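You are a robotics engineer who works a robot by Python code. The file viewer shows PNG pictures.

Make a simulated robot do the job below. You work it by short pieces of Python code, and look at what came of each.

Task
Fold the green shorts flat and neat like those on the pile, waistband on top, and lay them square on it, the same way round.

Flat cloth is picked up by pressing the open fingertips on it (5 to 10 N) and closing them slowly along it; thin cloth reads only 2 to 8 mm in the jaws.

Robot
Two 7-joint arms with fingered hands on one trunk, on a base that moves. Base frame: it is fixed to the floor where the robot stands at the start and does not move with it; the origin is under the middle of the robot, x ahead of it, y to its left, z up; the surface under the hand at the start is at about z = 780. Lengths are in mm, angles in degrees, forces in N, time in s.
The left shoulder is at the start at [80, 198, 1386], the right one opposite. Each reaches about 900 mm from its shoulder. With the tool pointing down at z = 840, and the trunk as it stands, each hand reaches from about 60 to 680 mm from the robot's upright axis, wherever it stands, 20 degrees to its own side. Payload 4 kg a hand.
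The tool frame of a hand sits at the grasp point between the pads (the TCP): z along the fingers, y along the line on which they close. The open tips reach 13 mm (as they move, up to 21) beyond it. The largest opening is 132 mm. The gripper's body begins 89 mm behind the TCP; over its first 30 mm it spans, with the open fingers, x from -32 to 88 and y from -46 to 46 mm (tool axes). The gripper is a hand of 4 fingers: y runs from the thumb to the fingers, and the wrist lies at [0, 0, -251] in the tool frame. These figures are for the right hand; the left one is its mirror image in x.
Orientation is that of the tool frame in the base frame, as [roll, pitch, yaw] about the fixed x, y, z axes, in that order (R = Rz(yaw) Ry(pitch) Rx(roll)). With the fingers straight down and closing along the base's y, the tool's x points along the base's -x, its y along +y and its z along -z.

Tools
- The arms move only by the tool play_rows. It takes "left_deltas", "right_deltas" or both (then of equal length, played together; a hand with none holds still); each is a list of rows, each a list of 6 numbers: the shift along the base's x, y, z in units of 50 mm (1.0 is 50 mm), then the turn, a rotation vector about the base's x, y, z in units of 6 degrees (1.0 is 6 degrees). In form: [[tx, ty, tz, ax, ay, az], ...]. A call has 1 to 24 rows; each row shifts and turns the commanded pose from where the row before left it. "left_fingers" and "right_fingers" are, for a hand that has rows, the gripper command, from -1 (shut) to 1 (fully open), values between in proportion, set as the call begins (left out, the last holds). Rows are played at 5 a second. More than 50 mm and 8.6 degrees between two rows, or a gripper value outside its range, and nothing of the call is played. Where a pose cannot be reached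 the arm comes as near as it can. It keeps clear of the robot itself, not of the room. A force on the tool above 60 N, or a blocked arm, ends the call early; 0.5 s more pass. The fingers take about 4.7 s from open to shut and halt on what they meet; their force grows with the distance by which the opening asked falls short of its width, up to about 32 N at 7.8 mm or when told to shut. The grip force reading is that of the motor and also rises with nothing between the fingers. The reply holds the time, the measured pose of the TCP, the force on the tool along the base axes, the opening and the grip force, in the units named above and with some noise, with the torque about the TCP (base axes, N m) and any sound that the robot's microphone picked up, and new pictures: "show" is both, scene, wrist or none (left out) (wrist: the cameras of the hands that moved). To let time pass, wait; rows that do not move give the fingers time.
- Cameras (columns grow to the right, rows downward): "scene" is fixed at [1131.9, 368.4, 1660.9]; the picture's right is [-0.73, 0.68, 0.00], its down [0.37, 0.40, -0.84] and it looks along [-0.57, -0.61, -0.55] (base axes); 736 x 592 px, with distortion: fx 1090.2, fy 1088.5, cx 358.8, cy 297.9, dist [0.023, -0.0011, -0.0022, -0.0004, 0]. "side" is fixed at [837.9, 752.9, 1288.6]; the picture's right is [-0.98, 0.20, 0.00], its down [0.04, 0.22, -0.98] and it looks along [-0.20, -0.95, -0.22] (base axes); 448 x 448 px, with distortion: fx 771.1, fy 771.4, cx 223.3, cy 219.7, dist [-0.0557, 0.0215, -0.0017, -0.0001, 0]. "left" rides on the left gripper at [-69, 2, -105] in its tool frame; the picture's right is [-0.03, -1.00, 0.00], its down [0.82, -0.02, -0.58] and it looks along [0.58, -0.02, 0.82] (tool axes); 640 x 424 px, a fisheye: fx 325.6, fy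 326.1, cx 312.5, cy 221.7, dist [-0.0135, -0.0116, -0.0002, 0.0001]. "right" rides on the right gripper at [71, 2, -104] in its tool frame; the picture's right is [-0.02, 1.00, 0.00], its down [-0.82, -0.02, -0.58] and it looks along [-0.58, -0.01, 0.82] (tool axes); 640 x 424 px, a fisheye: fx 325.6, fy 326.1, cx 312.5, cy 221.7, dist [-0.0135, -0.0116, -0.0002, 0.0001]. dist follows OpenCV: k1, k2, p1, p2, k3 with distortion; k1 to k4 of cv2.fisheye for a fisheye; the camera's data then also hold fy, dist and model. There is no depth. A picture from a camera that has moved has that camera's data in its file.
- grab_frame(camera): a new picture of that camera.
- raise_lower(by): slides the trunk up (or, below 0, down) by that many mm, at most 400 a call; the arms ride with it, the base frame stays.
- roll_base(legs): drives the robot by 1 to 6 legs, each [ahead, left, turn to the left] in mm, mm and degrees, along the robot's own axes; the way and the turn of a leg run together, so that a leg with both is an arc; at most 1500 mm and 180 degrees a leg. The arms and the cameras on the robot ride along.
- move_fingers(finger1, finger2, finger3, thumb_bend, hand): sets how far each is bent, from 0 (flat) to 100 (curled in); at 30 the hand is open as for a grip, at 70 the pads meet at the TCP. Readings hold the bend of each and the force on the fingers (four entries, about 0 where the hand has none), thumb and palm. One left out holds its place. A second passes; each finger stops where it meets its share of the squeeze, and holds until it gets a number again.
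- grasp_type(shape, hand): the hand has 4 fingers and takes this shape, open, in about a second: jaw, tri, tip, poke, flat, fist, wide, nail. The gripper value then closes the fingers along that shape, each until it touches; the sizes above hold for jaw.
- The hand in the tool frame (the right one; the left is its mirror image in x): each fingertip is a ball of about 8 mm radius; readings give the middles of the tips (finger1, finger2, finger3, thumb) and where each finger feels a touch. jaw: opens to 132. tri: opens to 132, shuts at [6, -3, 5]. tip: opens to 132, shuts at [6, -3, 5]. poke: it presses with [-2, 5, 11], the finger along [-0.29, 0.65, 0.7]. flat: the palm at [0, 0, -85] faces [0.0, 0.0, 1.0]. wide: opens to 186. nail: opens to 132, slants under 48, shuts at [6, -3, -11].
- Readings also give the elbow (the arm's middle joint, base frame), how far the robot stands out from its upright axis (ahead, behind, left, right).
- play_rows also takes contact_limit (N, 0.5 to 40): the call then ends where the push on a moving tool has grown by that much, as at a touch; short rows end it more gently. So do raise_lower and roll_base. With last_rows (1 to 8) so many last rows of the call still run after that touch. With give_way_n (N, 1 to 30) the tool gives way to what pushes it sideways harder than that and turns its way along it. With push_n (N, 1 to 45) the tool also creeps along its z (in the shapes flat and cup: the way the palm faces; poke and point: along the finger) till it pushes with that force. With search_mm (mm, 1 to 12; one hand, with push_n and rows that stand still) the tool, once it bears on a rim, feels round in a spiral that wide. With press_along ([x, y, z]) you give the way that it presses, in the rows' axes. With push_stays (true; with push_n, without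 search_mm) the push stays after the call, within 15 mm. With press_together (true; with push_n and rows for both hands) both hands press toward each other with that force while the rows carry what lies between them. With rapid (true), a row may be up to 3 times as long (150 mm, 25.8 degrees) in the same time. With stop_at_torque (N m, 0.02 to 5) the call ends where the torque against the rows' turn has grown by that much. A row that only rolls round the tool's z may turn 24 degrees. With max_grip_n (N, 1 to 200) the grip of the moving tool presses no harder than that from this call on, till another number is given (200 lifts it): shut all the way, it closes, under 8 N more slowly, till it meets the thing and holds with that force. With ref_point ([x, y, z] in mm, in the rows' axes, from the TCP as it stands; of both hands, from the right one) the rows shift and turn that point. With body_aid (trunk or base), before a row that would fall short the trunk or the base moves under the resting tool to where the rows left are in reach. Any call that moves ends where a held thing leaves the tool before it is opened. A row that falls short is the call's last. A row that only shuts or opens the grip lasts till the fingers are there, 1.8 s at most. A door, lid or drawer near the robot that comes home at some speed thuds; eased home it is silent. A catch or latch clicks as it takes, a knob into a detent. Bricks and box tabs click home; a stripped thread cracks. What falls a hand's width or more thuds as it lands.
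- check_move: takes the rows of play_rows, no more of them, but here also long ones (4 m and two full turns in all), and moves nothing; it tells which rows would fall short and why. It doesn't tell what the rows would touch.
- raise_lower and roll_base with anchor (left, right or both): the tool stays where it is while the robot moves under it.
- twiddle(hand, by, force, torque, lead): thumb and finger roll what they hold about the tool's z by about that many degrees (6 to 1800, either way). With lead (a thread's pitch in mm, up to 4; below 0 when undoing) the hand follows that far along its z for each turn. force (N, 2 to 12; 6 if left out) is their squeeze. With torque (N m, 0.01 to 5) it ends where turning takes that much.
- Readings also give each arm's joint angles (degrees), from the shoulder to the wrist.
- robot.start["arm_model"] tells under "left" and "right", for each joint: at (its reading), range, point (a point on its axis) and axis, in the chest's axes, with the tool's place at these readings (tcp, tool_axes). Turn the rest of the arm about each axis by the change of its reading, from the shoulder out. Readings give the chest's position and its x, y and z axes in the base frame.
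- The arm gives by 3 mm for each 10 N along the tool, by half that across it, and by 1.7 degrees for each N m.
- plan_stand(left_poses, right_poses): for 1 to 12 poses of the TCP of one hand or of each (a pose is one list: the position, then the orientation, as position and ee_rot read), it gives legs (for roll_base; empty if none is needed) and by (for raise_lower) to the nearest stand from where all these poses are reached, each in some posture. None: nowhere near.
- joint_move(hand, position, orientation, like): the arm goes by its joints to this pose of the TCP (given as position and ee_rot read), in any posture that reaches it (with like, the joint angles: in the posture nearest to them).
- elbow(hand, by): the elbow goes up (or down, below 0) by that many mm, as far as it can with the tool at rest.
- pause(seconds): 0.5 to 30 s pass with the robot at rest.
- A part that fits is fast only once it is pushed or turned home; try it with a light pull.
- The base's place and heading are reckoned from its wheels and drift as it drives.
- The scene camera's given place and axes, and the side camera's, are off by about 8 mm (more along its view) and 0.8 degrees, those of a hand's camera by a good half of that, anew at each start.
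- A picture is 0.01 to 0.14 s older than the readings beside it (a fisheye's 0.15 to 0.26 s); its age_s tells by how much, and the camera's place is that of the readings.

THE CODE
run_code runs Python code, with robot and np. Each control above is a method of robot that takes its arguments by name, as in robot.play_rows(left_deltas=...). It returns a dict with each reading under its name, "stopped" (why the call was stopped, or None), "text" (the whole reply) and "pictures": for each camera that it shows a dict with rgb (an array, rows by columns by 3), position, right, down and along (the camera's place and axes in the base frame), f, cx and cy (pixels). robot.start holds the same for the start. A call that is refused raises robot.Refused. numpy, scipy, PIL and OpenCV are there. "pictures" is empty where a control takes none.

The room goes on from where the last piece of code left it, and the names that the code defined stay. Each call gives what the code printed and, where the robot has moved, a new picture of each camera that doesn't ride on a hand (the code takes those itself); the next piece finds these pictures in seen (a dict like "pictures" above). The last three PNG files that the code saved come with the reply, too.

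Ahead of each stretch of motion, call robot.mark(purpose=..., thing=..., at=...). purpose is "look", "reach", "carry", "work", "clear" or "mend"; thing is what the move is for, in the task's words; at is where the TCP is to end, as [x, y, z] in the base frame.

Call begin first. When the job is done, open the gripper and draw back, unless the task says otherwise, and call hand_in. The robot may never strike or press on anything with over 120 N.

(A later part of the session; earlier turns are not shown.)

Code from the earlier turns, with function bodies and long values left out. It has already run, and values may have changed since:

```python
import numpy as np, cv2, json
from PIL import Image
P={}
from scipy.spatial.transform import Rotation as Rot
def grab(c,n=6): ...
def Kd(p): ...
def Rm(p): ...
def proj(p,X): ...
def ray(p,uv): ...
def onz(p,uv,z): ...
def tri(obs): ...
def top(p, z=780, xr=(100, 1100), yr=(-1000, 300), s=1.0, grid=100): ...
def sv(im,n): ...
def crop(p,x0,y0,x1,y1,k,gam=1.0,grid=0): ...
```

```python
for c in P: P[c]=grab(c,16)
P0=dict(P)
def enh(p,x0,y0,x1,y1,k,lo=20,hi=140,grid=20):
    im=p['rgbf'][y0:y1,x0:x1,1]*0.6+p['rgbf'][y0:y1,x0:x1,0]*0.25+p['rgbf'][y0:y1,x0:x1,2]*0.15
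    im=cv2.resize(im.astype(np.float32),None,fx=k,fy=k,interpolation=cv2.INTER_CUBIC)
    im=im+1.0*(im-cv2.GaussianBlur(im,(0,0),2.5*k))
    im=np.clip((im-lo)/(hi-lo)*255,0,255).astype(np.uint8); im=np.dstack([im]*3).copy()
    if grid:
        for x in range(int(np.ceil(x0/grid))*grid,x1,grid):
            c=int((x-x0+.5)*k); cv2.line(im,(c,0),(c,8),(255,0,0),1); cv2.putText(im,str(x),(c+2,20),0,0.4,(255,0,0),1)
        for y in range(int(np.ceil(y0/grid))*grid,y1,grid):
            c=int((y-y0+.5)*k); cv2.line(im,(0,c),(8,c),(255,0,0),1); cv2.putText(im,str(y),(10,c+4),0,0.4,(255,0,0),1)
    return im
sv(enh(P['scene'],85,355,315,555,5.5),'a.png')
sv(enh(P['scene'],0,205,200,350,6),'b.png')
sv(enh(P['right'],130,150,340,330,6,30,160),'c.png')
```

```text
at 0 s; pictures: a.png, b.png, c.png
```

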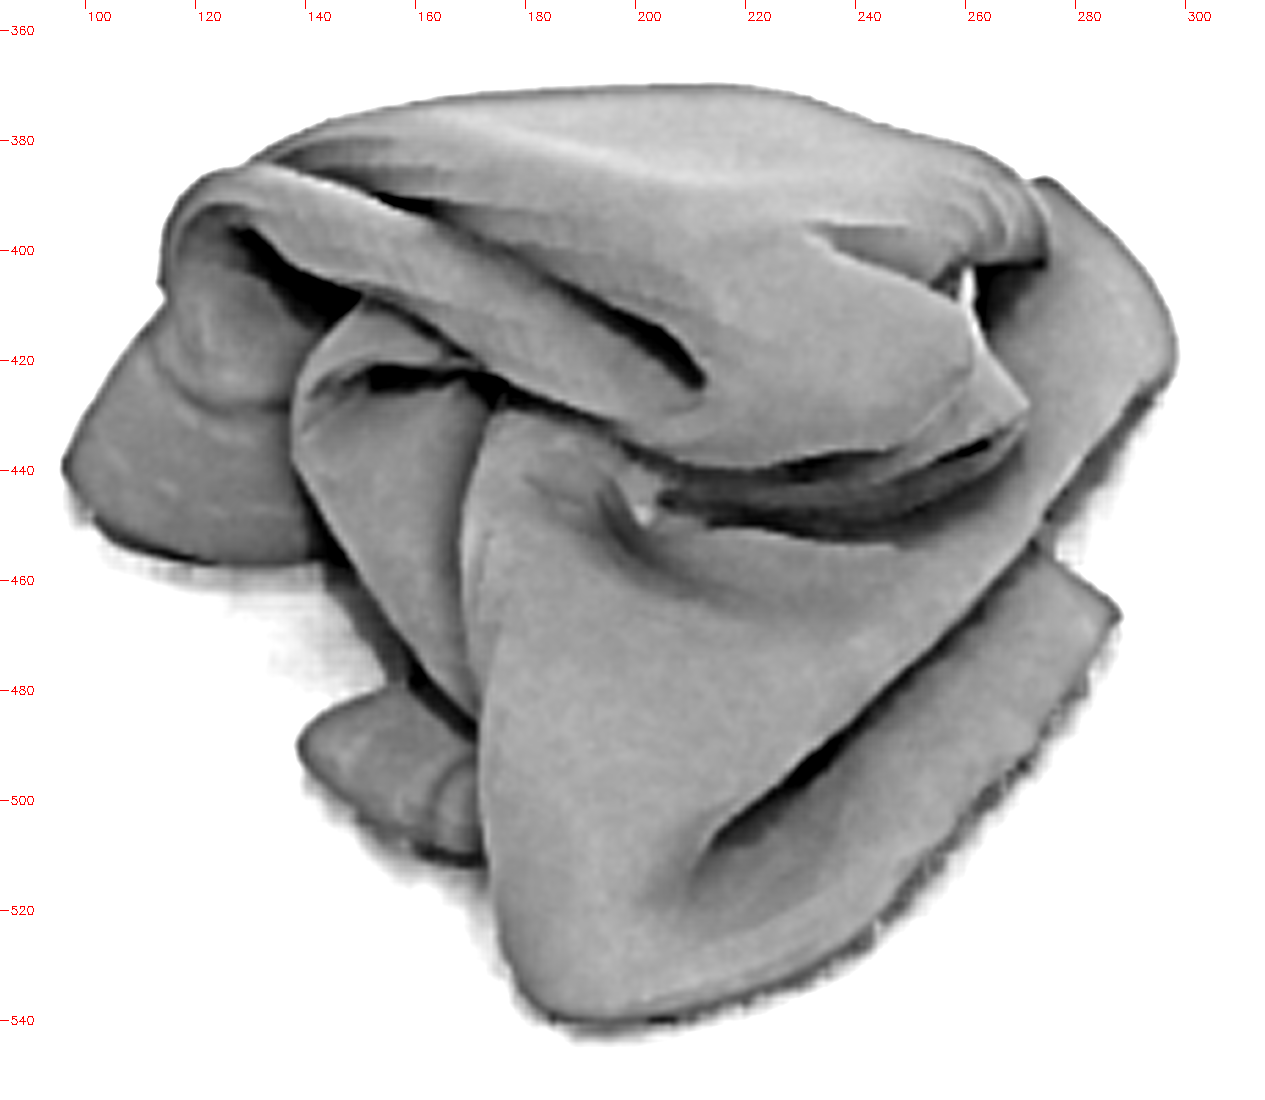

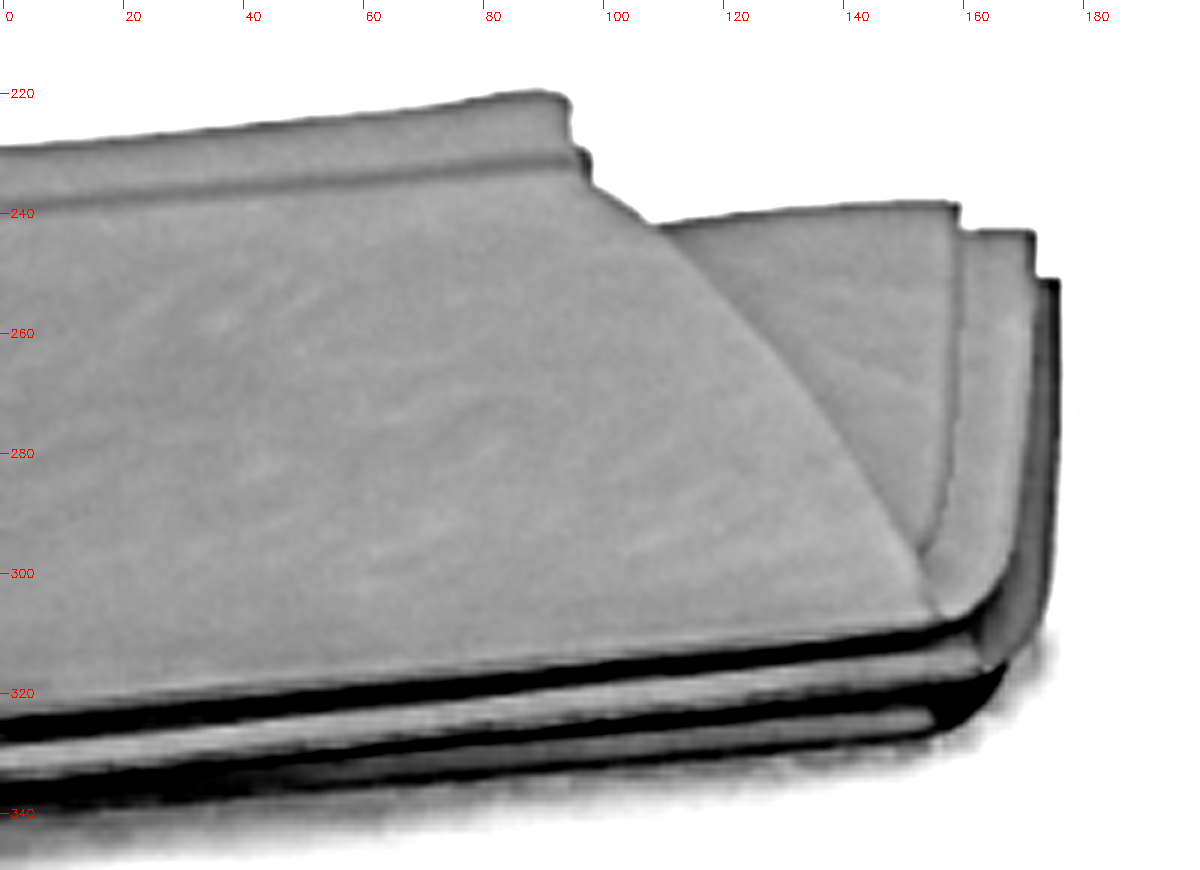

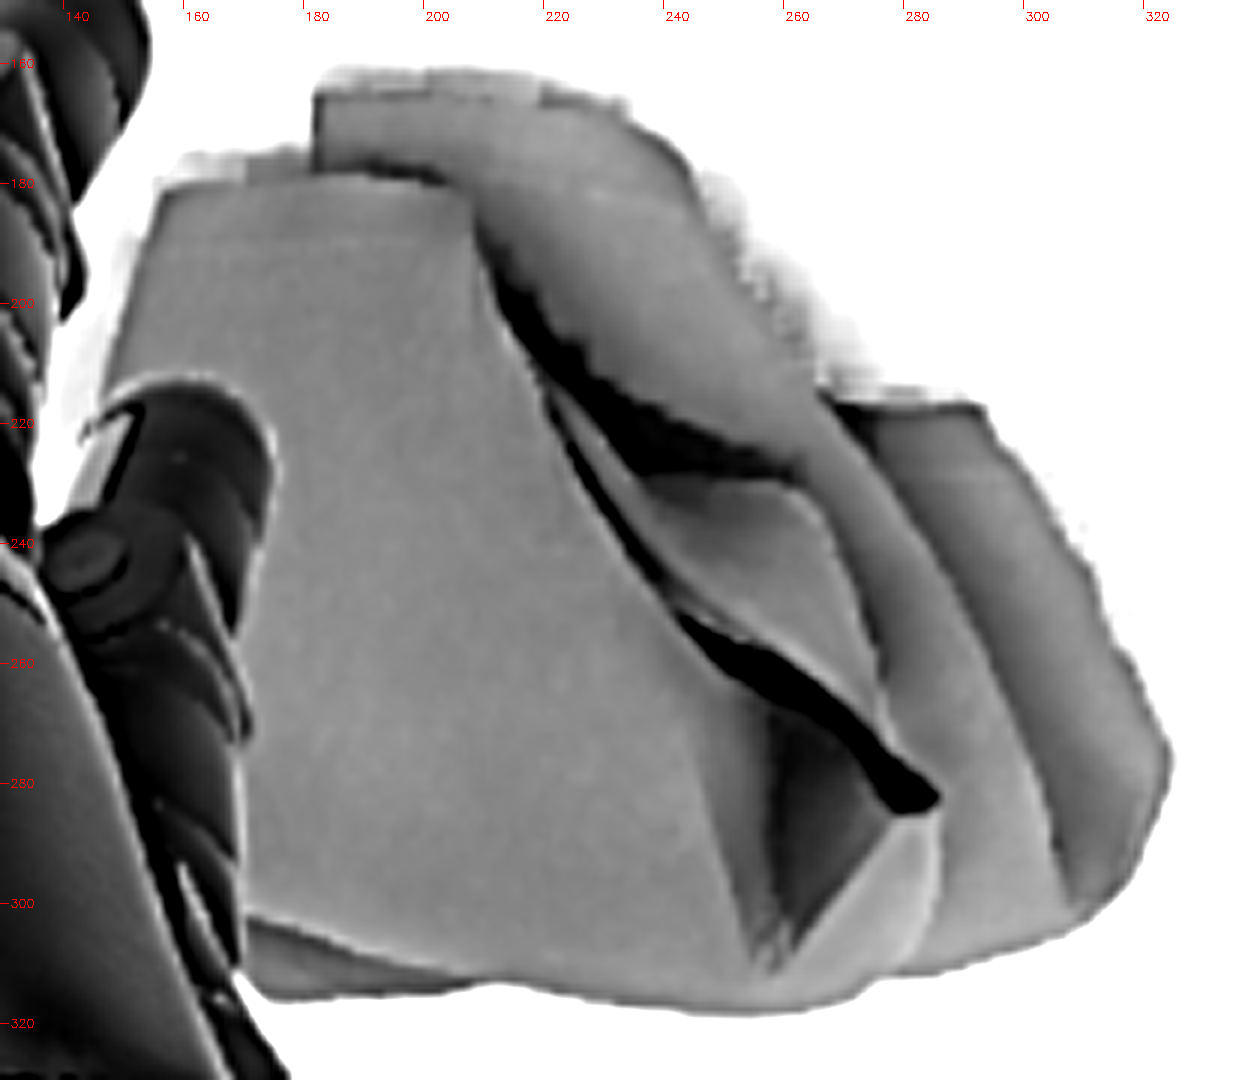

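```python
S,D,L_,R_=P['scene'],P['side'],P['left'],P['right']
# fingertip / table checks
print('table corner FR', tri([(S,(224.5,147.5)),(D,(376,230))]))
print('pile waist near', tri([(S,(93.5,220)),(D,(247,237))]))
print('pile top hem corner', tri([(S,(159,238.5)),(D,(278.5,248.5))]))
print('pile 2nd hem corner', tri([(S,(172,243)),(D,(285,252))]))
print('pile fold near', tri([(S,(156,307)),(D,(248,271))]), tri([(S,(156,307)),(R_,(53,209))]))
print('heap hem corner', tri([(S,(288,467)),(D,(267,351))]), tri([(S,(288,467)),(R_,(293,217))]))
print('heap hem corner2', tri([(S,(274,387)),(D,(293,319))]), tri([(S,(274,387)),(R_,(182,165))]))
print('flap1', tri([(S,(139,490)),(D,(168,338))]))
print('flap2', tri([(S,(96,440)),(D,(166.5,320))]))
for z in (815,825,835):
    print(z, onz(D,[(132,256),(178,230.5),(247,237),(248,271),(278.5,248.5)],z).round(0).tolist())
sv(enh(P['left'],520,15,640,200,6,30,160),'a.png')
sv(enh(P['right'],0,130,90,330,6,30,160),'b.png')
```

```text
table corner FR (array([   26.17933789, -1174.27148921,   781.34472873]), [18.9, 18.9])
pile waist near (array([ 420.84939219, -996.81834475,  834.95367941]), [4.1, 4.1])
pile top hem corner (array([ 374.28224818, -886.42283765,  831.76097794]), [5.3, 5.3])
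pile 2nd hem corner (array([ 364.2727743, -867.3861979,  828.024596 ]), [5.3, 5.3])
pile fold near (array([ 481.49546459, -736.96434772,  828.59657625]), [5.2, 5.2]) (array([ 471.21122382, -761.29713393,  806.07551757]), [1.3, 1.3])
heap hem corner (array([ 532.21083305, -393.69884624,  794.10119687]), [6.2, 6.2]) (array([ 522.57356773, -408.42725827,  769.96240131]), [3.1, 3.1])
heap hem corner2 (array([ 450.33034992, -519.42378002,  798.25444618]), [6.5, 6.5]) (array([ 439.19462038, -538.99658531,  773.3387103 ]), [2.0, 2.0])
flap1 (array([ 684.50545181, -476.26212873,  797.66607835]), [5.6, 5.6])
flap2 (array([ 670.08207389, -595.82018769,  786.94228313]), [4.1, 4.1])
815 [[697.0, -960.0, 815.0], [557.0, -1185.0, 815.0], [397.0, -1081.0, 815.0], [464.0, -790.0, 815.0], [350.0, -957.0, 815.0]]
825 [[700.0, -924.0, 825.0], [563.0, -1144.0, 825.0], [406.0, -1043.0, 825.0], [472.0, -757.0, 825.0], [360.0, -921.0, 825.0]]
835 [[703.0, -888.0, 835.0], [569.0, -1104.0, 835.0], [416.0, -1004.0, 835.0], [480.0, -725.0, 835.0], [370.0, -884.0, 835.0]]
at 0 s; pictures: a.png, b.png
```

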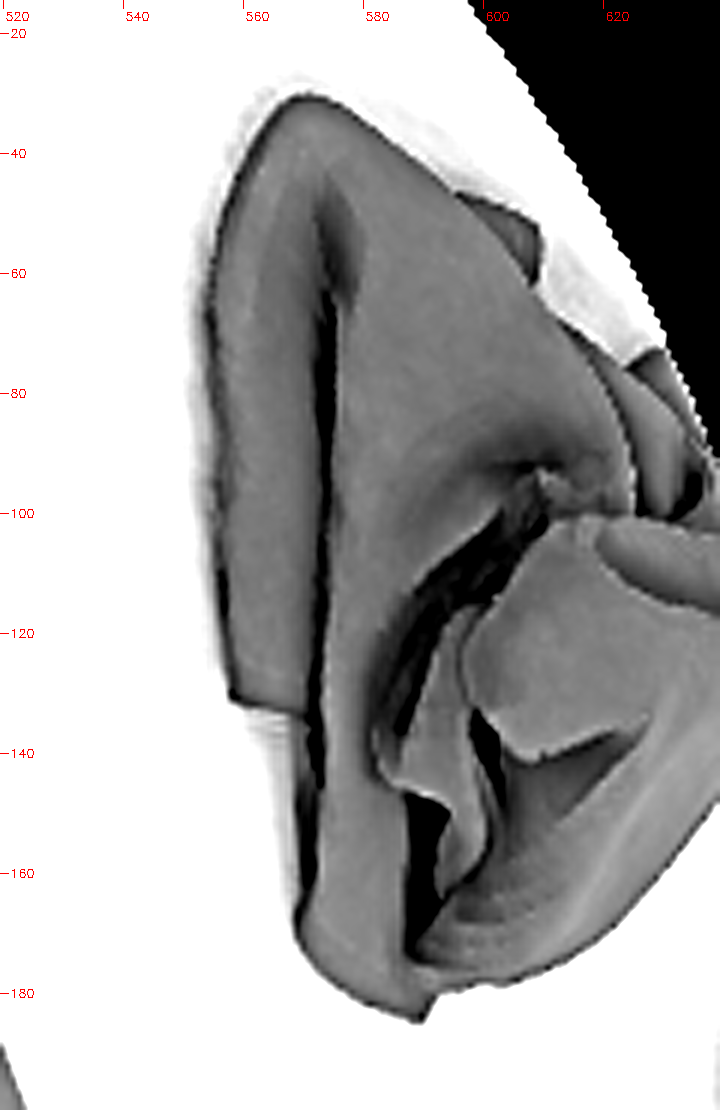

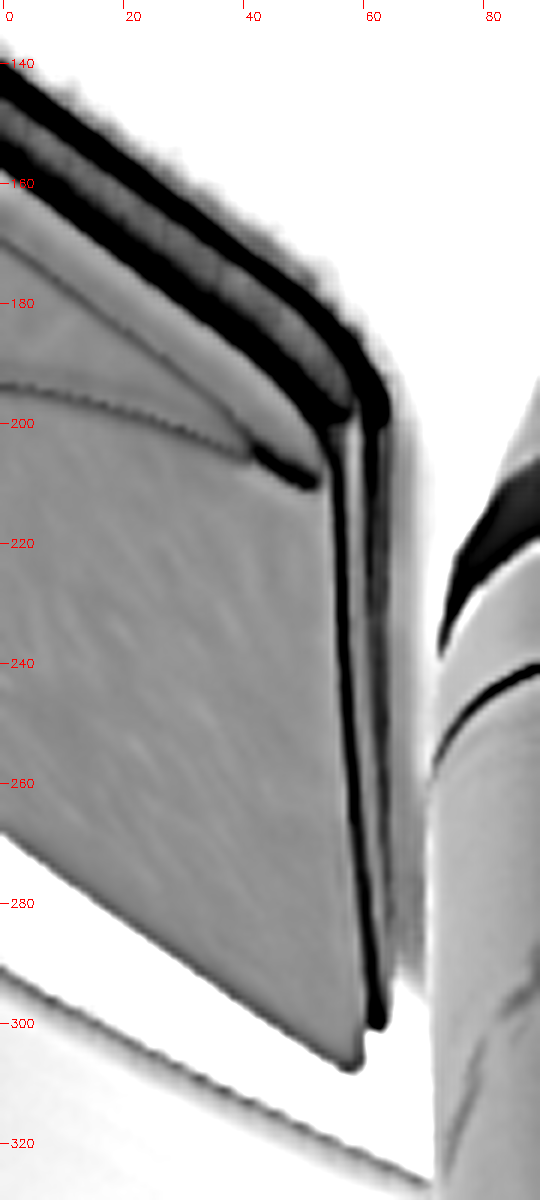

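```python
from scipy.optimize import least_squares
AM=robot.start['arm_model']
def fk(h,q,pts=False):
    m=AM[h]; Rr=np.eye(3); t=np.zeros(3); out=[]
    for i in range(7):
        p=np.array(m['point'][i]); a=np.array(m['axis'][i]); a=a/np.linalg.norm(a)
        out.append(Rr@p+t)
        Ri=Rot.from_rotvec(a*np.radians(q[i]-m['at'][i])).as_matrix()
        t=Rr@(p-Ri@p)+t; Rr=Rr@Ri
    X=Rr@np.array(m['tcp'])+t; Rt=Rr@np.array(m['tool_axes']).T
    return (X,Rt,np.array(out)) if pts else (X,Rt)
for h in AM:
    X,Rt,o=fk(h,[0]*7,True); print(h,X.round(0),Rt.round(2).tolist()); print(o.round(0).tolist())
# table edge
for nm,p,uv in [('scene',S,[(224.5,147.5),(597,591)]),('left',L_,[(283,174),(637,297),(346,0)]),('right',R_,[(577,150),(400,55),(300,24)])]:
    e=onz(p,uv,780); print(nm,e.round(0).tolist(), np.degrees(np.arctan2(*(e[0]-e[1])[:2])))
print('other table foot',onz(S,[(647,355)],0), 'leg', onz(L_,[(311,64),(311,80)],0))
print('base',[onz(L_,[(230,185),(361,200),(280,131),(290,228)],z).round(0).tolist() for z in (150,300)])
O=np.array([419.,0,0]); TH=np.radians(-17.6)
U=np.array([np.cos(TH),np.sin(TH),0]); V=np.array([-np.sin(TH),np.cos(TH),0]); Z=np.array([0,0,1.])
RT=np.c_[U,V,Z]
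def T2B(p): return O+np.asarray(p,float)@RT.T
def B2T(p): return (np.asarray(p,float)-O)@RT
print(B2T([[472,-757,825],[700,-924,825],[563,-1144,825],[406,-1043,825],[360,-921,825],[680,-470,780],[665,-590,780]]).round(0))
print(robot.plan_stand(left_poses=[list(T2B([600,-250,800]))+[180,0,180]],right_poses=[list(T2B([600,-600,800]))+[180,0,180]]))
```

```text
left [  79.  198. -892.] [[-0.0, 1.0, 0.0], [1.0, 0.0, -0.0], [-0.0, 0.0, -1.0]]
[[77.0, 199.0, 100.0], [77.0, 199.0, 0.0], [78.0, 199.0, -168.0], [114.0, 199.0, -336.0], [78.0, 199.0, -434.0], [78.0, 198.0, -641.0], [79.0, 198.0, -711.0]]
right [  79. -197. -892.] [[-0.0, 1.0, 0.0], [1.0, 0.0, -0.0], [-0.0, 0.0, -1.0]]
[[77.0, -196.0, 100.0], [77.0, -196.0, 0.0], [78.0, -196.0, -167.0], [114.0, -196.0, -335.0], [78.0, -197.0, -433.0], [79.0, -197.0, -641.0], [79.0, -197.0, -711.0]]
scene [[53.0, -1160.0, 780.0], [416.0, -37.0, 780.0]] -162.0897563316762
left [[424.0, 4.0, 780.0], [66.0, -1151.0, 780.0], [646.0, -65.0, 780.0]] 17.25065371055557
right [[406.0, -3.0, 780.0], [317.0, -288.0, 780.0], [287.0, -388.0, 780.0]] 17.37418652287452
other table foot [[-950.89555638 -785.62159601    0.        ]] leg [[465.05426574 -27.31959745   0.        ]
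 [406.09832053 -28.81636436   0.        ]]
base [[[57.0, 254.0, 150.0], [5.0, -223.0, 150.0], [261.0, 68.0, 150.0], [-129.0, 38.0, 150.0]], [[140.0, 212.0, 300.0], [96.0, -194.0, 300.0], [314.0, 53.0, 300.0], [-18.0, 28.0, 300.0]]]
[[  279.  -706.   825.]
 [  547.  -796.   825.]
 [  483. -1047.   825.]
 [  303.  -998.   825.]
 [  222.  -896.   825.]
 [  391.  -369.   780.]
 [  413.  -488.   780.]]
{'stopped': None, 'text': 'legs: [[300.0, -450.0, 0.0], [0.0, 0.0, -15.0]]\nby: -300.0', 'legs': [[300.0, -450.0, 0.0], [0.0, 0.0, -15.0]], 'by': -300.0, 'pictures': {}}
at 0 s; pictures: scene, side
```

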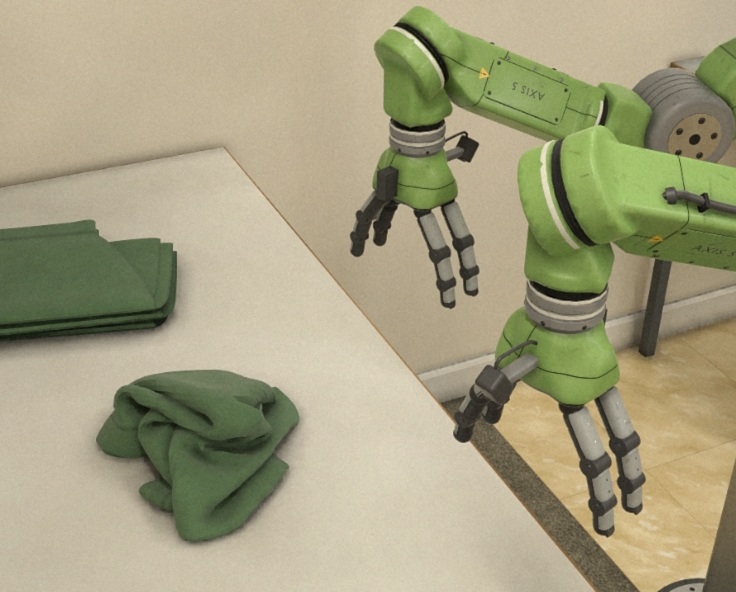

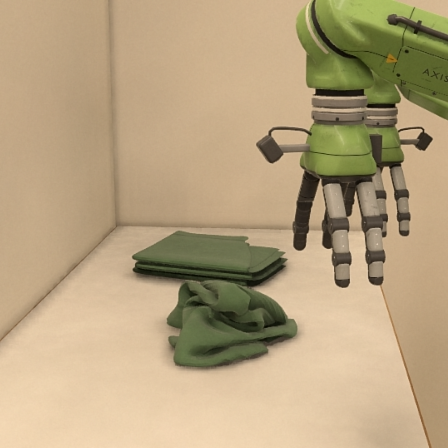

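```python
def rodr(a,t):
    K=np.array([[0,-a[2],a[1]],[a[2],0,-a[0]],[-a[1],a[0],0]]); return np.eye(3)+np.sin(t)*K+(1-np.cos(t))*K@K
_M={h:dict(p=np.array(AM[h]['point']),a=np.array(AM[h]['axis'])/np.linalg.norm(AM[h]['axis'],axis=1)[:,None],at=np.array(AM[h]['at']),tcp=np.array(AM[h]['tcp']),R=np.array(AM[h]['tool_axes']).T,rg=np.array(AM[h]['range'])) for h in AM}
def fkj(h,q):
    m=_M[h]; Rr=np.eye(3); t=np.zeros(3); ps=[];ax=[]
    for i in range(7):
        p=m['p'][i]; ps.append(Rr@p+t); ax.append(Rr@m['a'][i])
        Ri=rodr(m['a'][i],np.radians(q[i]-m['at'][i])); t=Rr@(p-Ri@p)+t; Rr=Rr@Ri
    X=Rr@m['tcp']+t; ps=np.array(ps); ax=np.array(ax)
    J=np.r_[np.cross(ax,X-ps).T,ax.T*300]
    return X,Rr@m['R'],J,ps
def ik(h,X,Rt,q0,it=60):
    q=np.array(q0,float); rg=_M[h]['rg']; lo=rg[:,0]+2; hi=rg[:,1]-2
    for k in range(it):
        x,r,J,ps=fkj(h,q); e=np.r_[X-x,Rot.from_matrix(Rt@r.T).as_rotvec()*300]
        if np.linalg.norm(e)<0.5: break
        n=np.linalg.norm(e); e=e*min(1,80/n)
        Jm=J.copy()
        for _ in range(3):
            dq=np.degrees(Jm.T@np.linalg.solve(Jm@Jm.T+100*np.eye(6),e))
            b=((q<=lo)&(dq<0))|((q>=hi)&(dq>0))
            if not b.any(): break
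            Jm[:,b]=0
        q=np.clip(q+dq,lo,hi)
    x,r,J,ps=fkj(h,q); return q,np.linalg.norm(X-x),np.degrees(Rot.from_matrix(Rt@r.T).magnitude())
def Rdown(psi,tilt=0,tdir=0):
    # psi: heading of tool x (deg) ; tilt: fingers lean toward heading tdir
    c,s=np.cos(np.radians(psi)),np.sin(np.radians(psi))
    R0=np.array([[c,s,0],[s,-c,0],[0,0,-1.]]).T
    d=np.array([np.cos(np.radians(tdir)),np.sin(np.radians(tdir)),0])
    return rodr(np.cross([0,0,-1.],d),np.radians(tilt))@R0
qL=robot.start['left_joint angles']; qR=robot.start['right_joint angles']
for h,q0,y in (('left',qL,100),('right',qR,-100)):
  for tilt in (0,45):
    print(h,tilt)
    for z in (790,900,1000,1100,1200,1300,1400,1500):
        s=''
        for x in range(150,851,50):
            q,e,a=ik(h,np.array([x,y,z-1386.]),Rdown(270 if h=='right' else 200,tilt,0),q0,80)
            s+=' %4d'%(q[6]) if e<3 and a<1 else '    .'
        print('%5d'%z,s)
```

```text
left 0
  790   -44  -59  -70  -77  -81  -84  -86  -87  -86  -83    .    .    .    .    .
  900   -58  -73  -82  -87  -92  -95  -97  -98  -97  -95  -91    .    .    .    .
 1000   -88 -103 -108 -107 -110 -109 -108 -109 -108 -105 -101  -93    .    .    .
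 1100     .    .    .    .    .    .    . -129 -119 -116 -111 -103    .    .    .
 1200     .    .    .    .    .    .    .    .    . -127 -120 -111    .    .    .
 1300     .    .    .    .    .    .    .    .    .    .    . -118    .    .    .
 1400     .    .    .    .    .    .    .    .    .    . -132    .    .    .    .
 1500     .    .    .    .    .    .    .    .    .    .    .    .    .    .    .
left 45
  790     .    .   11    0  -12  -25  -35  -43  -48  -51  -53  -50    .    .    .
  900     .    .   -8  -17  -30  -42  -51  -58  -62  -65  -67  -67  -66  -61    .
 1000     .    .  -31  -37  -47  -56  -64  -69  -73  -75  -76  -76  -75  -73  -67
 1100     .    .  -66  -61  -67  -72  -77  -81  -83  -84  -85  -84  -83  -81  -77
 1200     .    .    .  -98  -98  -94  -96  -96  -95  -95  -94  -92  -90  -87  -83
 1300     .    .    .    .    .    . -132 -122 -113 -106 -103 -100  -96  -92  -87
 1400     .    .    .    .    .    .    .    .    . -121 -111 -106 -101  -96  -89
 1500     .    .    .    .    .    .    .    .    . -134 -117 -111 -104  -96    .
right 0
  790    23    8   -2   -9  -13  -16  -18  -18  -17  -14    .    .    .    .    .
  900     8   -6  -14  -20  -25  -27  -29  -29  -28  -25  -21    .    .    .    .
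 1000   -19  -34  -41  -37  -36  -39  -40  -40  -38  -35  -31  -23    .    .    .
 1100     .    .    .    .    .    .    .  -59  -54  -47  -41  -33    .    .    .
 1200     .    .    .    .    .    .    .    .    .  -59  -53  -44    .    .    .
 1300     .    .    .    .    .    .    .    .    .    .    .  -48    .    .    .
 1400     .    .    .    .    .    .    .    .    .    .    .    .    .    .    .
 1500     .    .    .    .    .    .    .    .    .    .    .    .    .    .    .
right 45
  790    68    .   78   68   54   41   31   23   18   16   15   17    .    .    .
  900     .    .   59   50   36   23   14    8    4    2    1    1    3    7    .
 1000     .    .   38   32   20    9    2   -2   -5   -7   -7   -7   -6   -3    1
 1100     .    .    3    8    2   -5  -11  -14  -16  -16  -16  -15  -13  -11   -7
 1200     .    .    .  -28  -22  -22  -24  -26  -26  -26  -24  -22  -20  -17  -13
 1300     .    .    .    .    .    .  -63  -52  -44  -38  -33  -29  -26  -22  -17
 1400     .    .    .    .    .    .    .    .    .  -58  -49  -41  -34  -27  -19
 1500     .    .    .    .    .    .    .    .    .  -65  -57  -46  -37  -28    .
at 0 s; pictures: none, as the robot has not moved
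```

```python
ST=dict(robot.start)
def upd(r):
    global ST
    ST.update({k:v for k,v in r.items() if k!='pictures'}); return r
def basepose(): return np.array(ST['robot x, y, heading'],float)
def legs_to(wps):
    # wps: list of (u,v,heading in table frame)
    x,y,th=basepose(); out=[]
    for u,v,hd in wps:
        p=T2B([u,v,0]); t2=np.degrees(TH)+hd; d=np.radians(t2-th); m=np.radians(th)+d/2
        w=np.array([[np.cos(m),np.sin(m)],[-np.sin(m),np.cos(m)]])@(p[:2]-[x,y])/np.sinc(d/2/np.pi)
        out.append([float(w[0]),float(w[1]),float(t2-th)]); x,y,th=p[0],p[1],t2
    return out
lg=legs_to([(-290,-370,0),(-130,-400,0)]); print(lg)
robot.mark(purpose='reach',thing='green shorts',at=T2B([415,-430,1055]).tolist())
r=upd(robot.roll_base(legs=lg)); print(r['text'])
print(B2T([*basepose()[:2],0]))
for c in P: P[c]=grab(c,10)
P1=dict(P)
sv(crop(P['left'],0,0,640,424,2),'a.png'); sv(crop(P['right'],0,0,640,424,2),'b.png')
```

```text
[[70.3197206691337, -255.23457114970194, -17.5], [160.0, -29.99999999999999, 0.0]]
clock: 4.4
left_position: [687.6, -532.7, 1054.5]
left_ee_rot: [179.9, -0.2, 162.6]
left_force: [1.1, 1.3, 0.3]
left_moment: [-0.22, 0.21, 0.17]
left_grip_width: 131.9
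left_gripper_force: 0.2
left_shape: jaw
left_bend: [30.0, 30.0, 30.0, 30.0]
left_finger forces: [0.0, 0.0, 0.0, 0.0, 0.0, 0.1]
left_fingertips: [[-18.4, 74.3, 5.1], [17.8, 74.6, 4.4], [18.1, -73.7, 5.5], [-18.5, -73.7, 5.3]]
left_joint angles: [-26.1, 16.7, 68.3, 23.2, 126.9, 138.8, -117.0]
left_elbow: [466.0, -323.0, 1247.0]
right_position: [399.4, -805.6, 1010.8]
right_ee_rot: [179.8, -0.3, 162.6]
right_force: [-0.8, 0.4, -0.7]
right_moment: [-0.31, -0.03, -0.15]
right_grip_width: 131.9
right_gripper_force: 0.0
right_shape: jaw
right_bend: [30.0, 30.0, 30.0, 30.0]
right_finger forces: [0.0, 0.1, 0.0, 0.0, 0.0, 0.1]
right_fingertips: [[17.8, 73.7, 5.1], [-18.0, 74.1, 4.9], [-18.5, -74.3, 5.1], [18.0, -73.5, 5.0]]
right_joint angles: [33.3, -40.0, 85.8, 69.6, 113.9, 155.0, -9.5]
right_elbow: [212.0, -578.0, 1166.0]
trunk travel left (down, up): [-796.0, 44.0]
robot x, y, heading: [172.1, -338.4, -17.4]
stands out: [650.0, 280.0, 290.0, 460.0]
chest position: [176.0, -340.0, 1386.0]
chest axes: [[0.9539, -0.3002, -0.0038], [0.3002, 0.9539, 0.0014], [0.0032, -0.0025, 1.0]]
[-133.02080485 -397.21484801    0.        ]
at 4 s; pictures: scene, side, a.png, b.png
```

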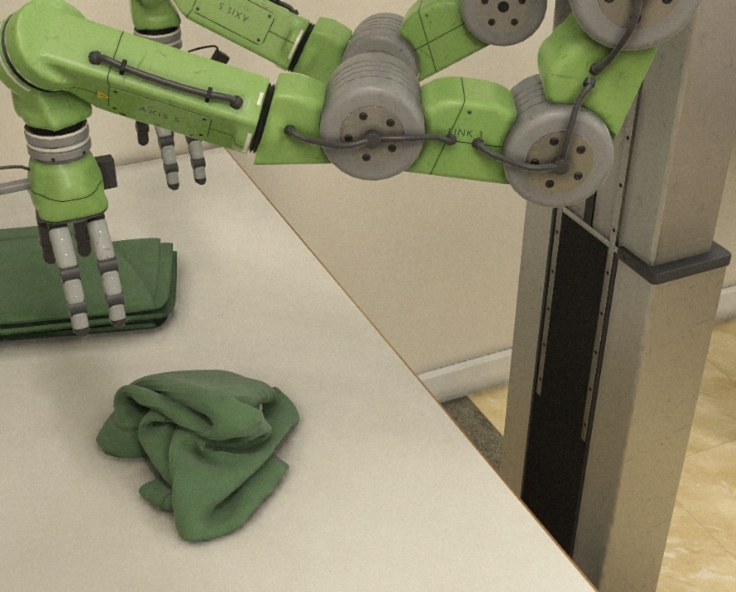

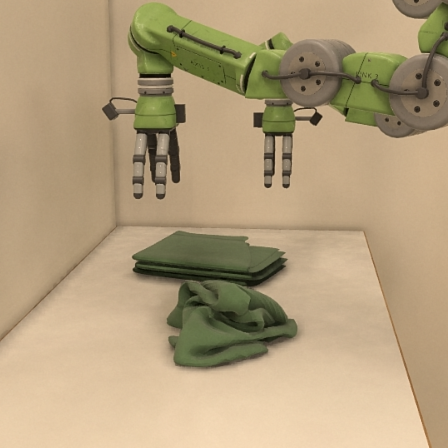

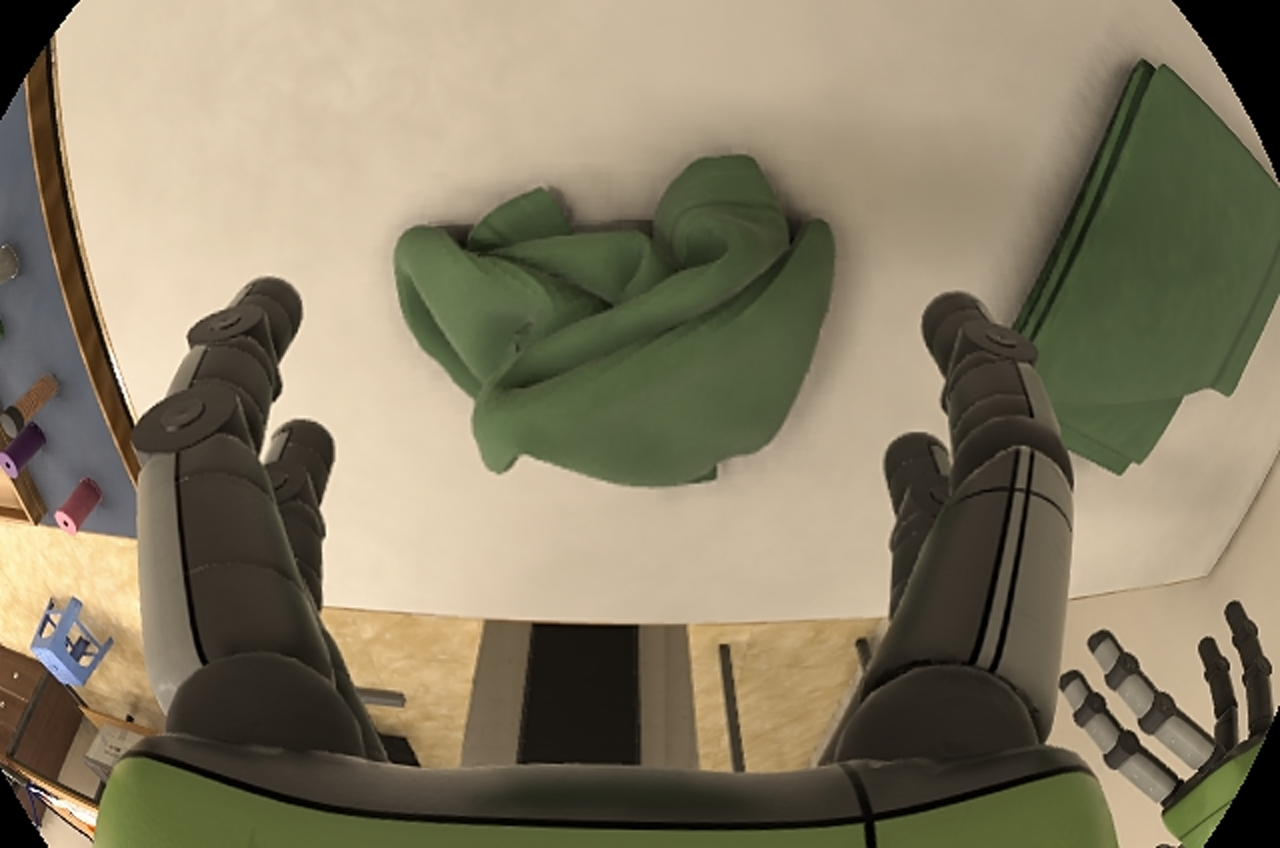

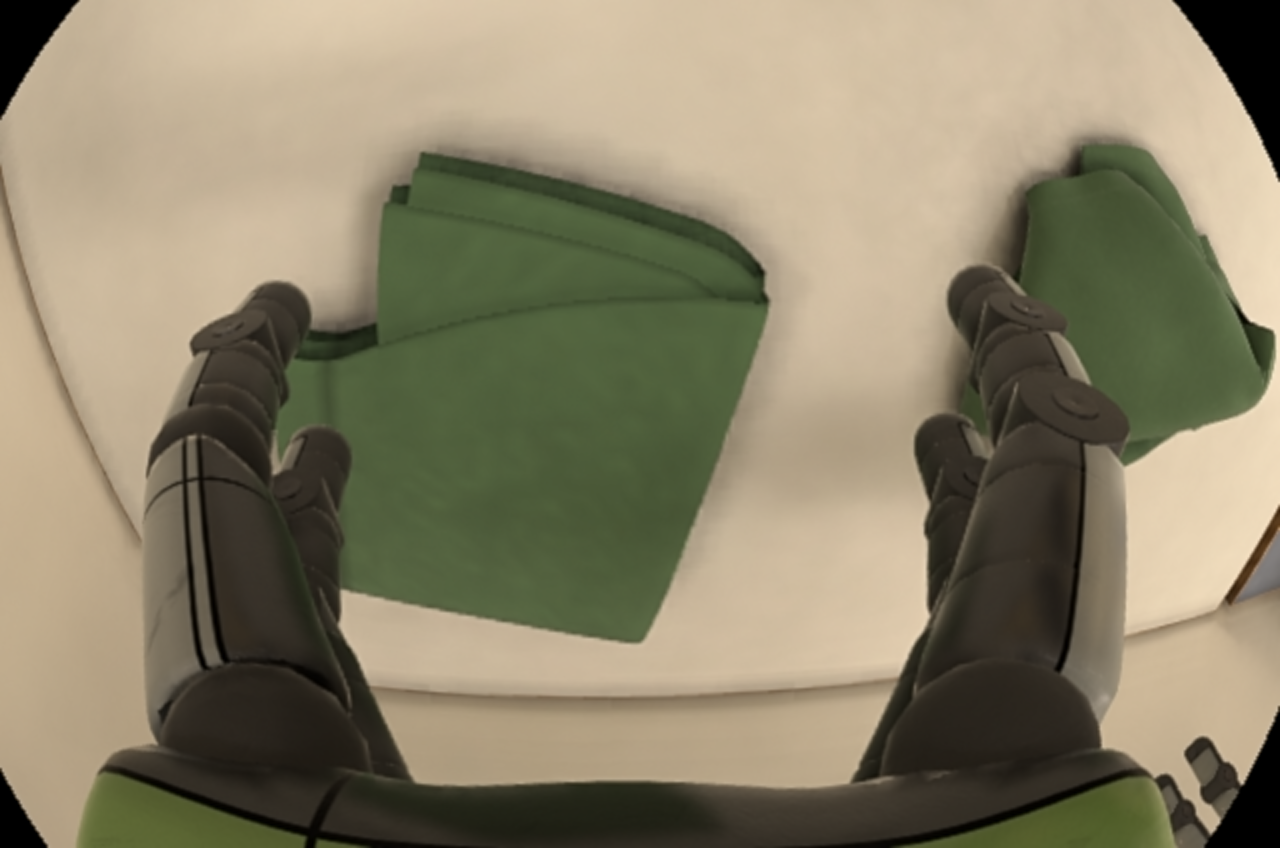

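```python
def topT(p,z=780,ur=(-50,750),vr=(-1250,50),s=1.0,grid=100,gain=1.0,gray=None):
    us=np.arange(ur[1],ur[0],-1/s); vs=np.arange(vr[1],vr[0],-1/s)
    Vv,Uu=np.meshgrid(vs,us); uv=proj(p,T2B(np.c_[Uu.ravel(),Vv.ravel(),np.full(Uu.size,z)])).astype(np.float32)
    src=p.get('rgbf',p['rgb']).astype(np.float32)
    im=cv2.remap(src,uv[:,0].reshape(Uu.shape),uv[:,1].reshape(Uu.shape),cv2.INTER_CUBIC)
    if gray:
        g=im[...,1]*.6+im[...,0]*.25+im[...,2]*.15; g=g+1.0*(g-cv2.GaussianBlur(g,(0,0),3*s)); g=(g-gray[0])/(gray[1]-gray[0])*255; im=np.dstack([g]*3)
    im=np.ascontiguousarray(np.clip(im*gain,0,255).astype(np.uint8))
    if grid:
        ov=im.copy()
        for x in range(int(np.ceil(ur[0]/grid))*grid,ur[1],grid):
            r=int((ur[1]-x)*s); cv2.line(ov,(0,r),(im.shape[1],r),(0,0,255),1)
            for I in (im,ov): cv2.putText(I,str(x),(2,r-2),0,0.45,(255,0,0),1)
        for y in range(int(np.ceil(vr[0]/grid))*grid,vr[1],grid):
            c=int((vr[1]-y)*s); cv2.line(ov,(c,0),(c,im.shape[0]),(0,0,255),1)
            for I in (im,ov): cv2.putText(I,str(y),(c+2,12),0,0.45,(255,0,0),1)
        im=cv2.addWeighted(im,0.8,ov,0.2,0)
    return im
P['left']=grab('left',24); P1['left']=P['left']
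sv(enh(P['left'],190,65,430,250,5.5,20,130),'a.png')
sv(topT(P['left'],785,(150,500),(-650,-230),3,50,gray=(20,130)),'b.png')
sv(np.hstack([topT(P['right'],815,(150,620),(-1120,-650),1.5,50,gain=1.5),topT(P['left'],815,(150,620),(-1120,-650),1.5,50,gain=1.5)]),'c.png')
```

```text
at 4 s; pictures: a.png, b.png, c.png
```

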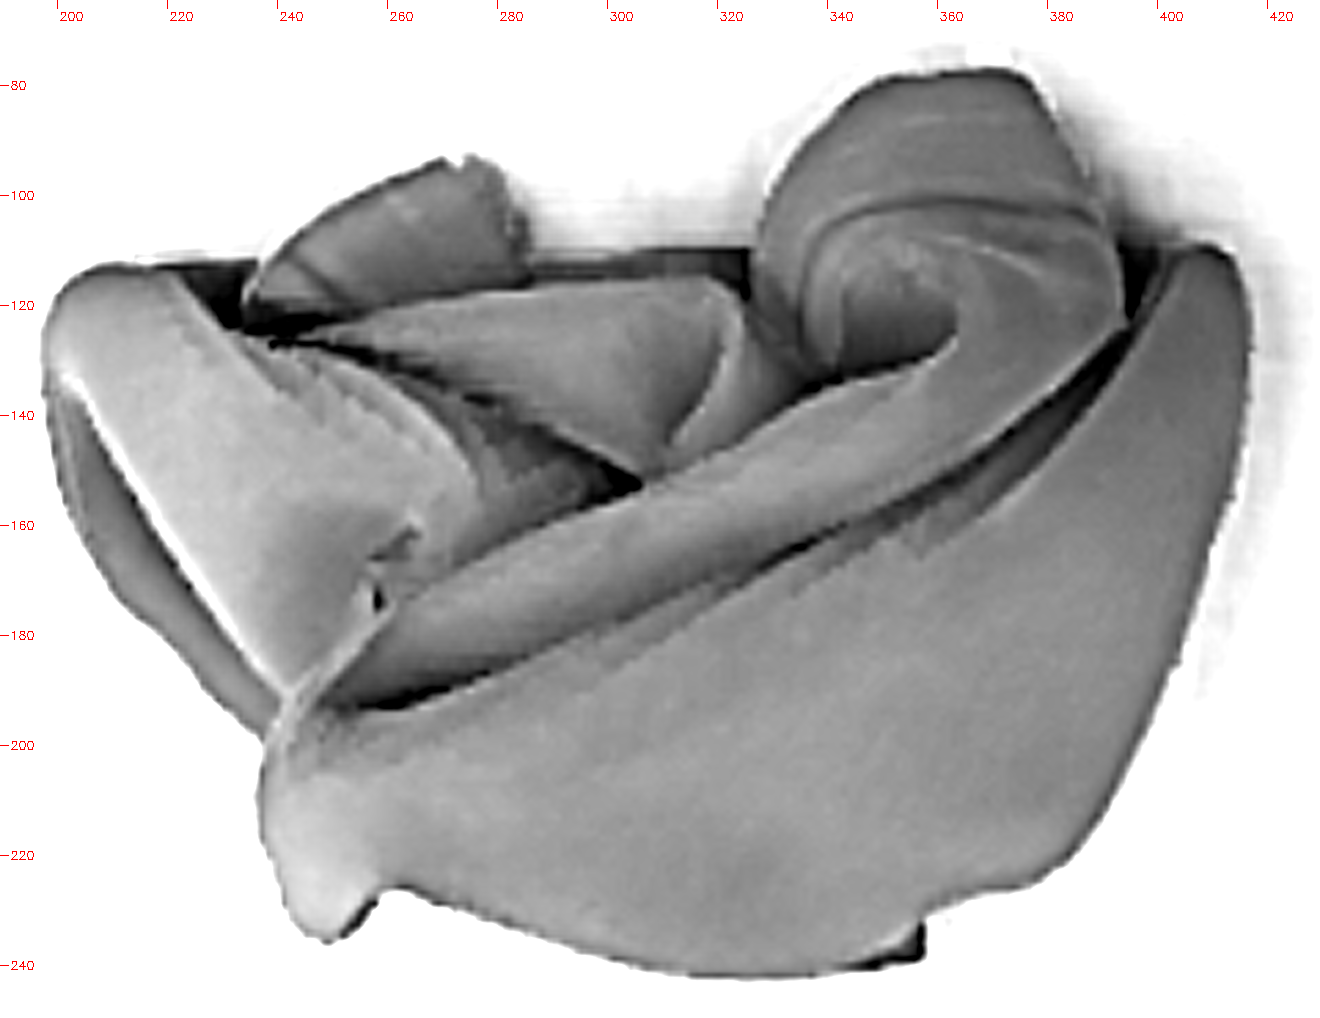

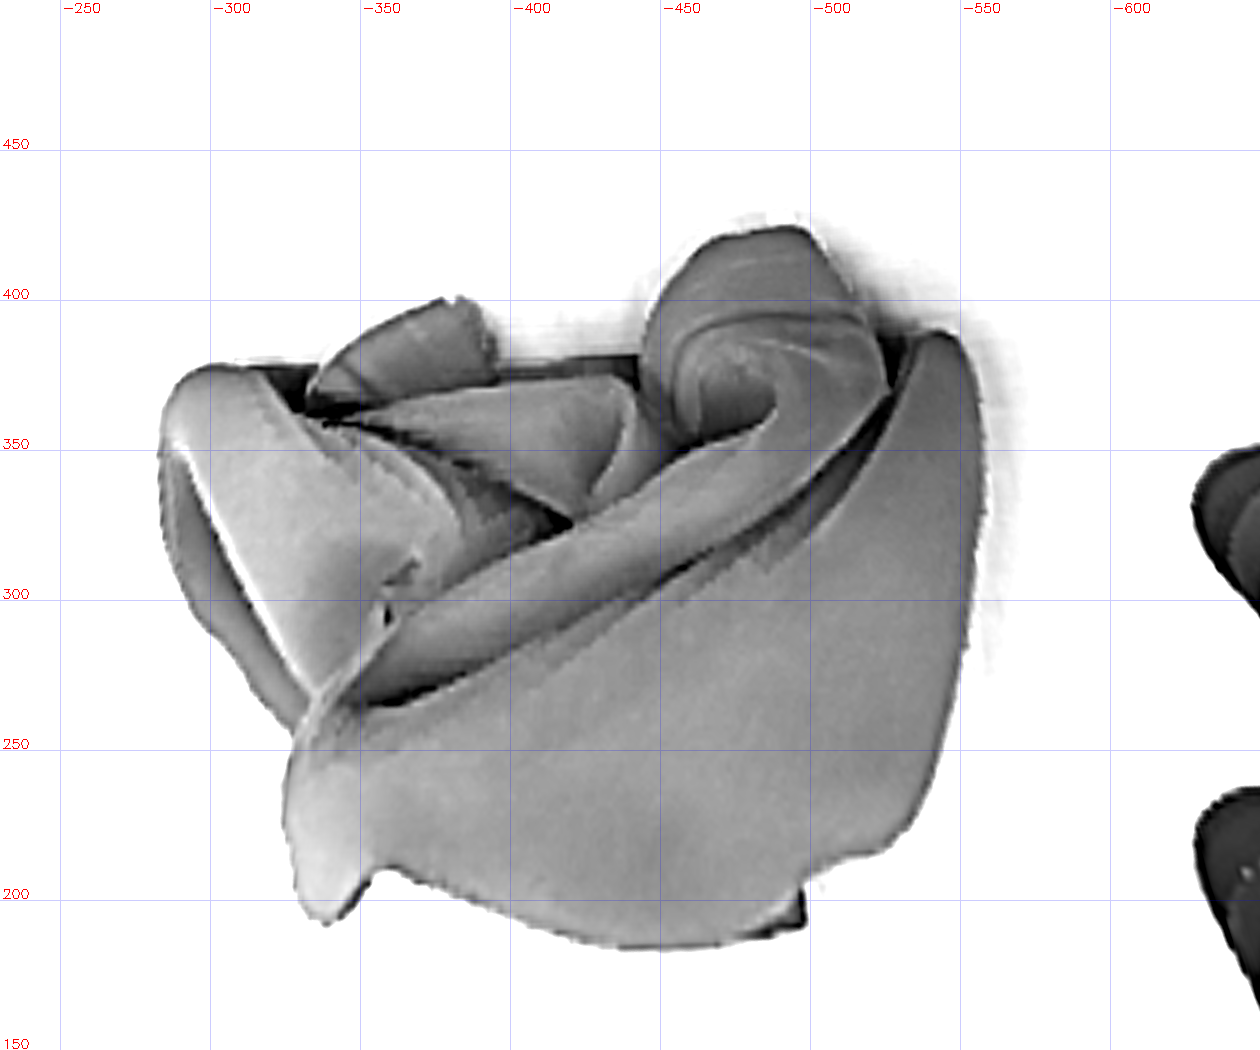

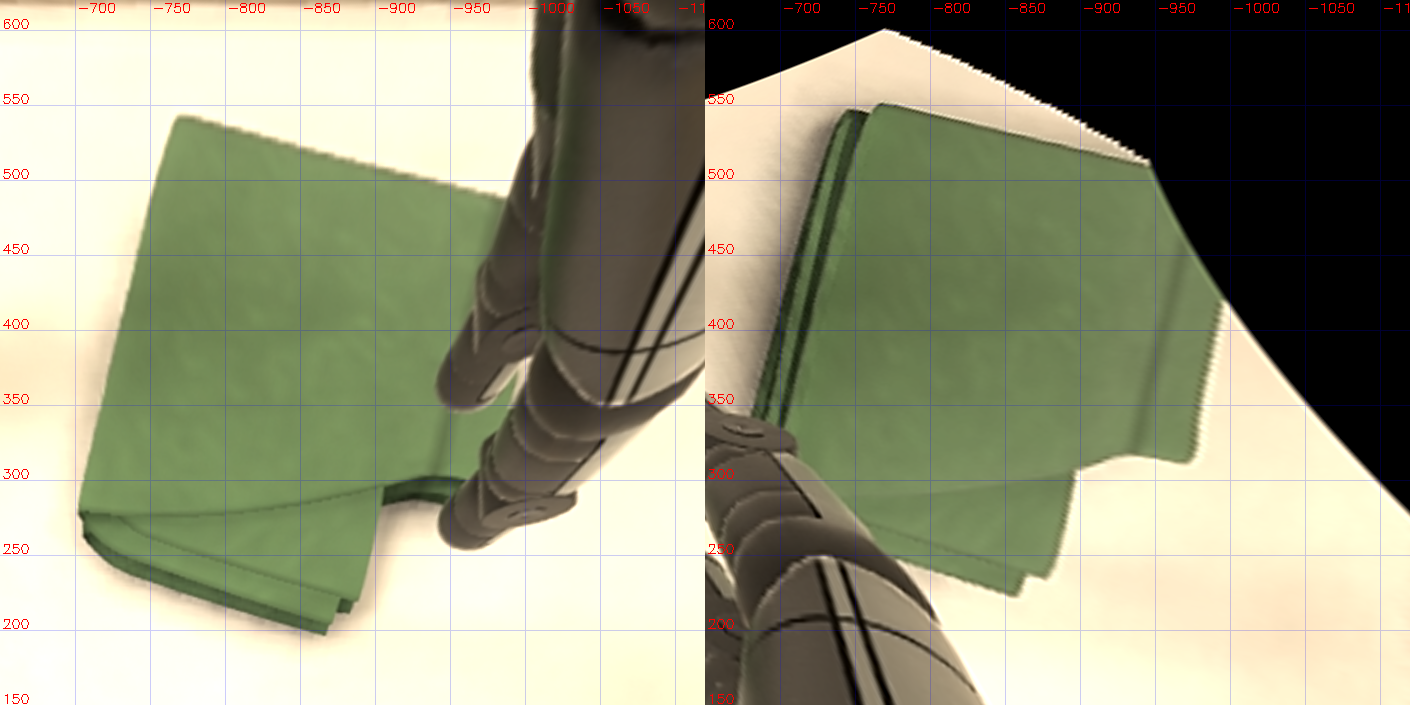

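```python
ST0=dict(robot.start); ST1=dict(ST)
def pose(h,st=None):
    st=st or ST
    return np.array(st[h+'_position'],float), Rot.from_euler('xyz',st[h+'_ee_rot'],degrees=True).as_matrix()
def tips(h,st=None):
    st=st or ST; p,R=pose(h,st); return p+np.array(st[h+'_fingertips'])@R.T
def tipview(p,T,k,w):
    out=[]
    for t in T:
        uv=proj(p,t)[0]; x0,y0=int(uv[0])-w,int(uv[1])-w
        if x0<0 or y0<0 or x0+2*w>p['rgb'].shape[1] or y0+2*w>p['rgb'].shape[0]:
            out.append(np.zeros((2*w*k,2*w*k,3),np.uint8)); continue
        im=crop(p,x0,y0,x0+2*w,y0+2*w,k,0.6,10)
        r=8/np.linalg.norm(t-p['position'])*p['f']
        cv2.circle(im,(int((uv[0]-x0+.5)*k),int((uv[1]-y0+.5)*k)),int(r*k),(0,0,255),1); out.append(im)
        print(uv.round(1),round(r,1),end='; ')
    print()
    return np.hstack(out)
sv(np.vstack([tipview(P0['left'],tips('left',ST0),5,35),tipview(P0['right'],tips('right',ST0),5,35)]),'a.png')
sv(np.vstack([tipview(P0['scene'],tips('left',ST0),6,28),tipview(P0['scene'],tips('right',ST0),6,28),tipview(P1['scene'],tips('left',ST1),6,28)]),'b.png')
sv(np.vstack([tipview(P0['side'],tips('left',ST0),8,20),tipview(P0['side'],tips('right',ST0),8,20),tipview(P1['side'],tips('left',ST1),8,20)]),'c.png')
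```

```text
[132.8 165.4] 18.5; [150.9 236.5] 16.6; [467.3 242.2] 16.3; [490.4 173.4] 18.3; 
[490.4 171.6] 18.8; [471.6 241.2] 16.7; [153.5 247.8] 16.4; [131.2 179.3] 18.4; 
[603.9 512.3] 9.8; [631.6 490. ] 9.5; [492.  405.8] 8.9; [464.  423.8] 9.1; 
[468.5 280.3] 7.1; [446.9 292.1] 7.2; [355.2 242.8] 6.7; [377.9 232.5] 6.6; 
[ 82.6 322.4] 7.8; [118.7 313.1] 7.8; [ 83.3 246. ] 7.0; [ 49.8 253.2] 7.1; 
[342.3 284.2] 7.7; [375.7 281.4] 7.6; [328.2 246.6] 6.5; [299.2 248.1] 6.6; 
[403.6 234.6] 5.1; [381.7 235.7] 5.2; [346.6 215.3] 4.7; [367.  214.3] 4.6; 
[136.8 196.8] 4.9; [158.9 196.8] 5.0; [174.  181.6] 4.5; [153.9 181.2] 4.4;
at 4 s; pictures: a.png, b.png, c.png
```

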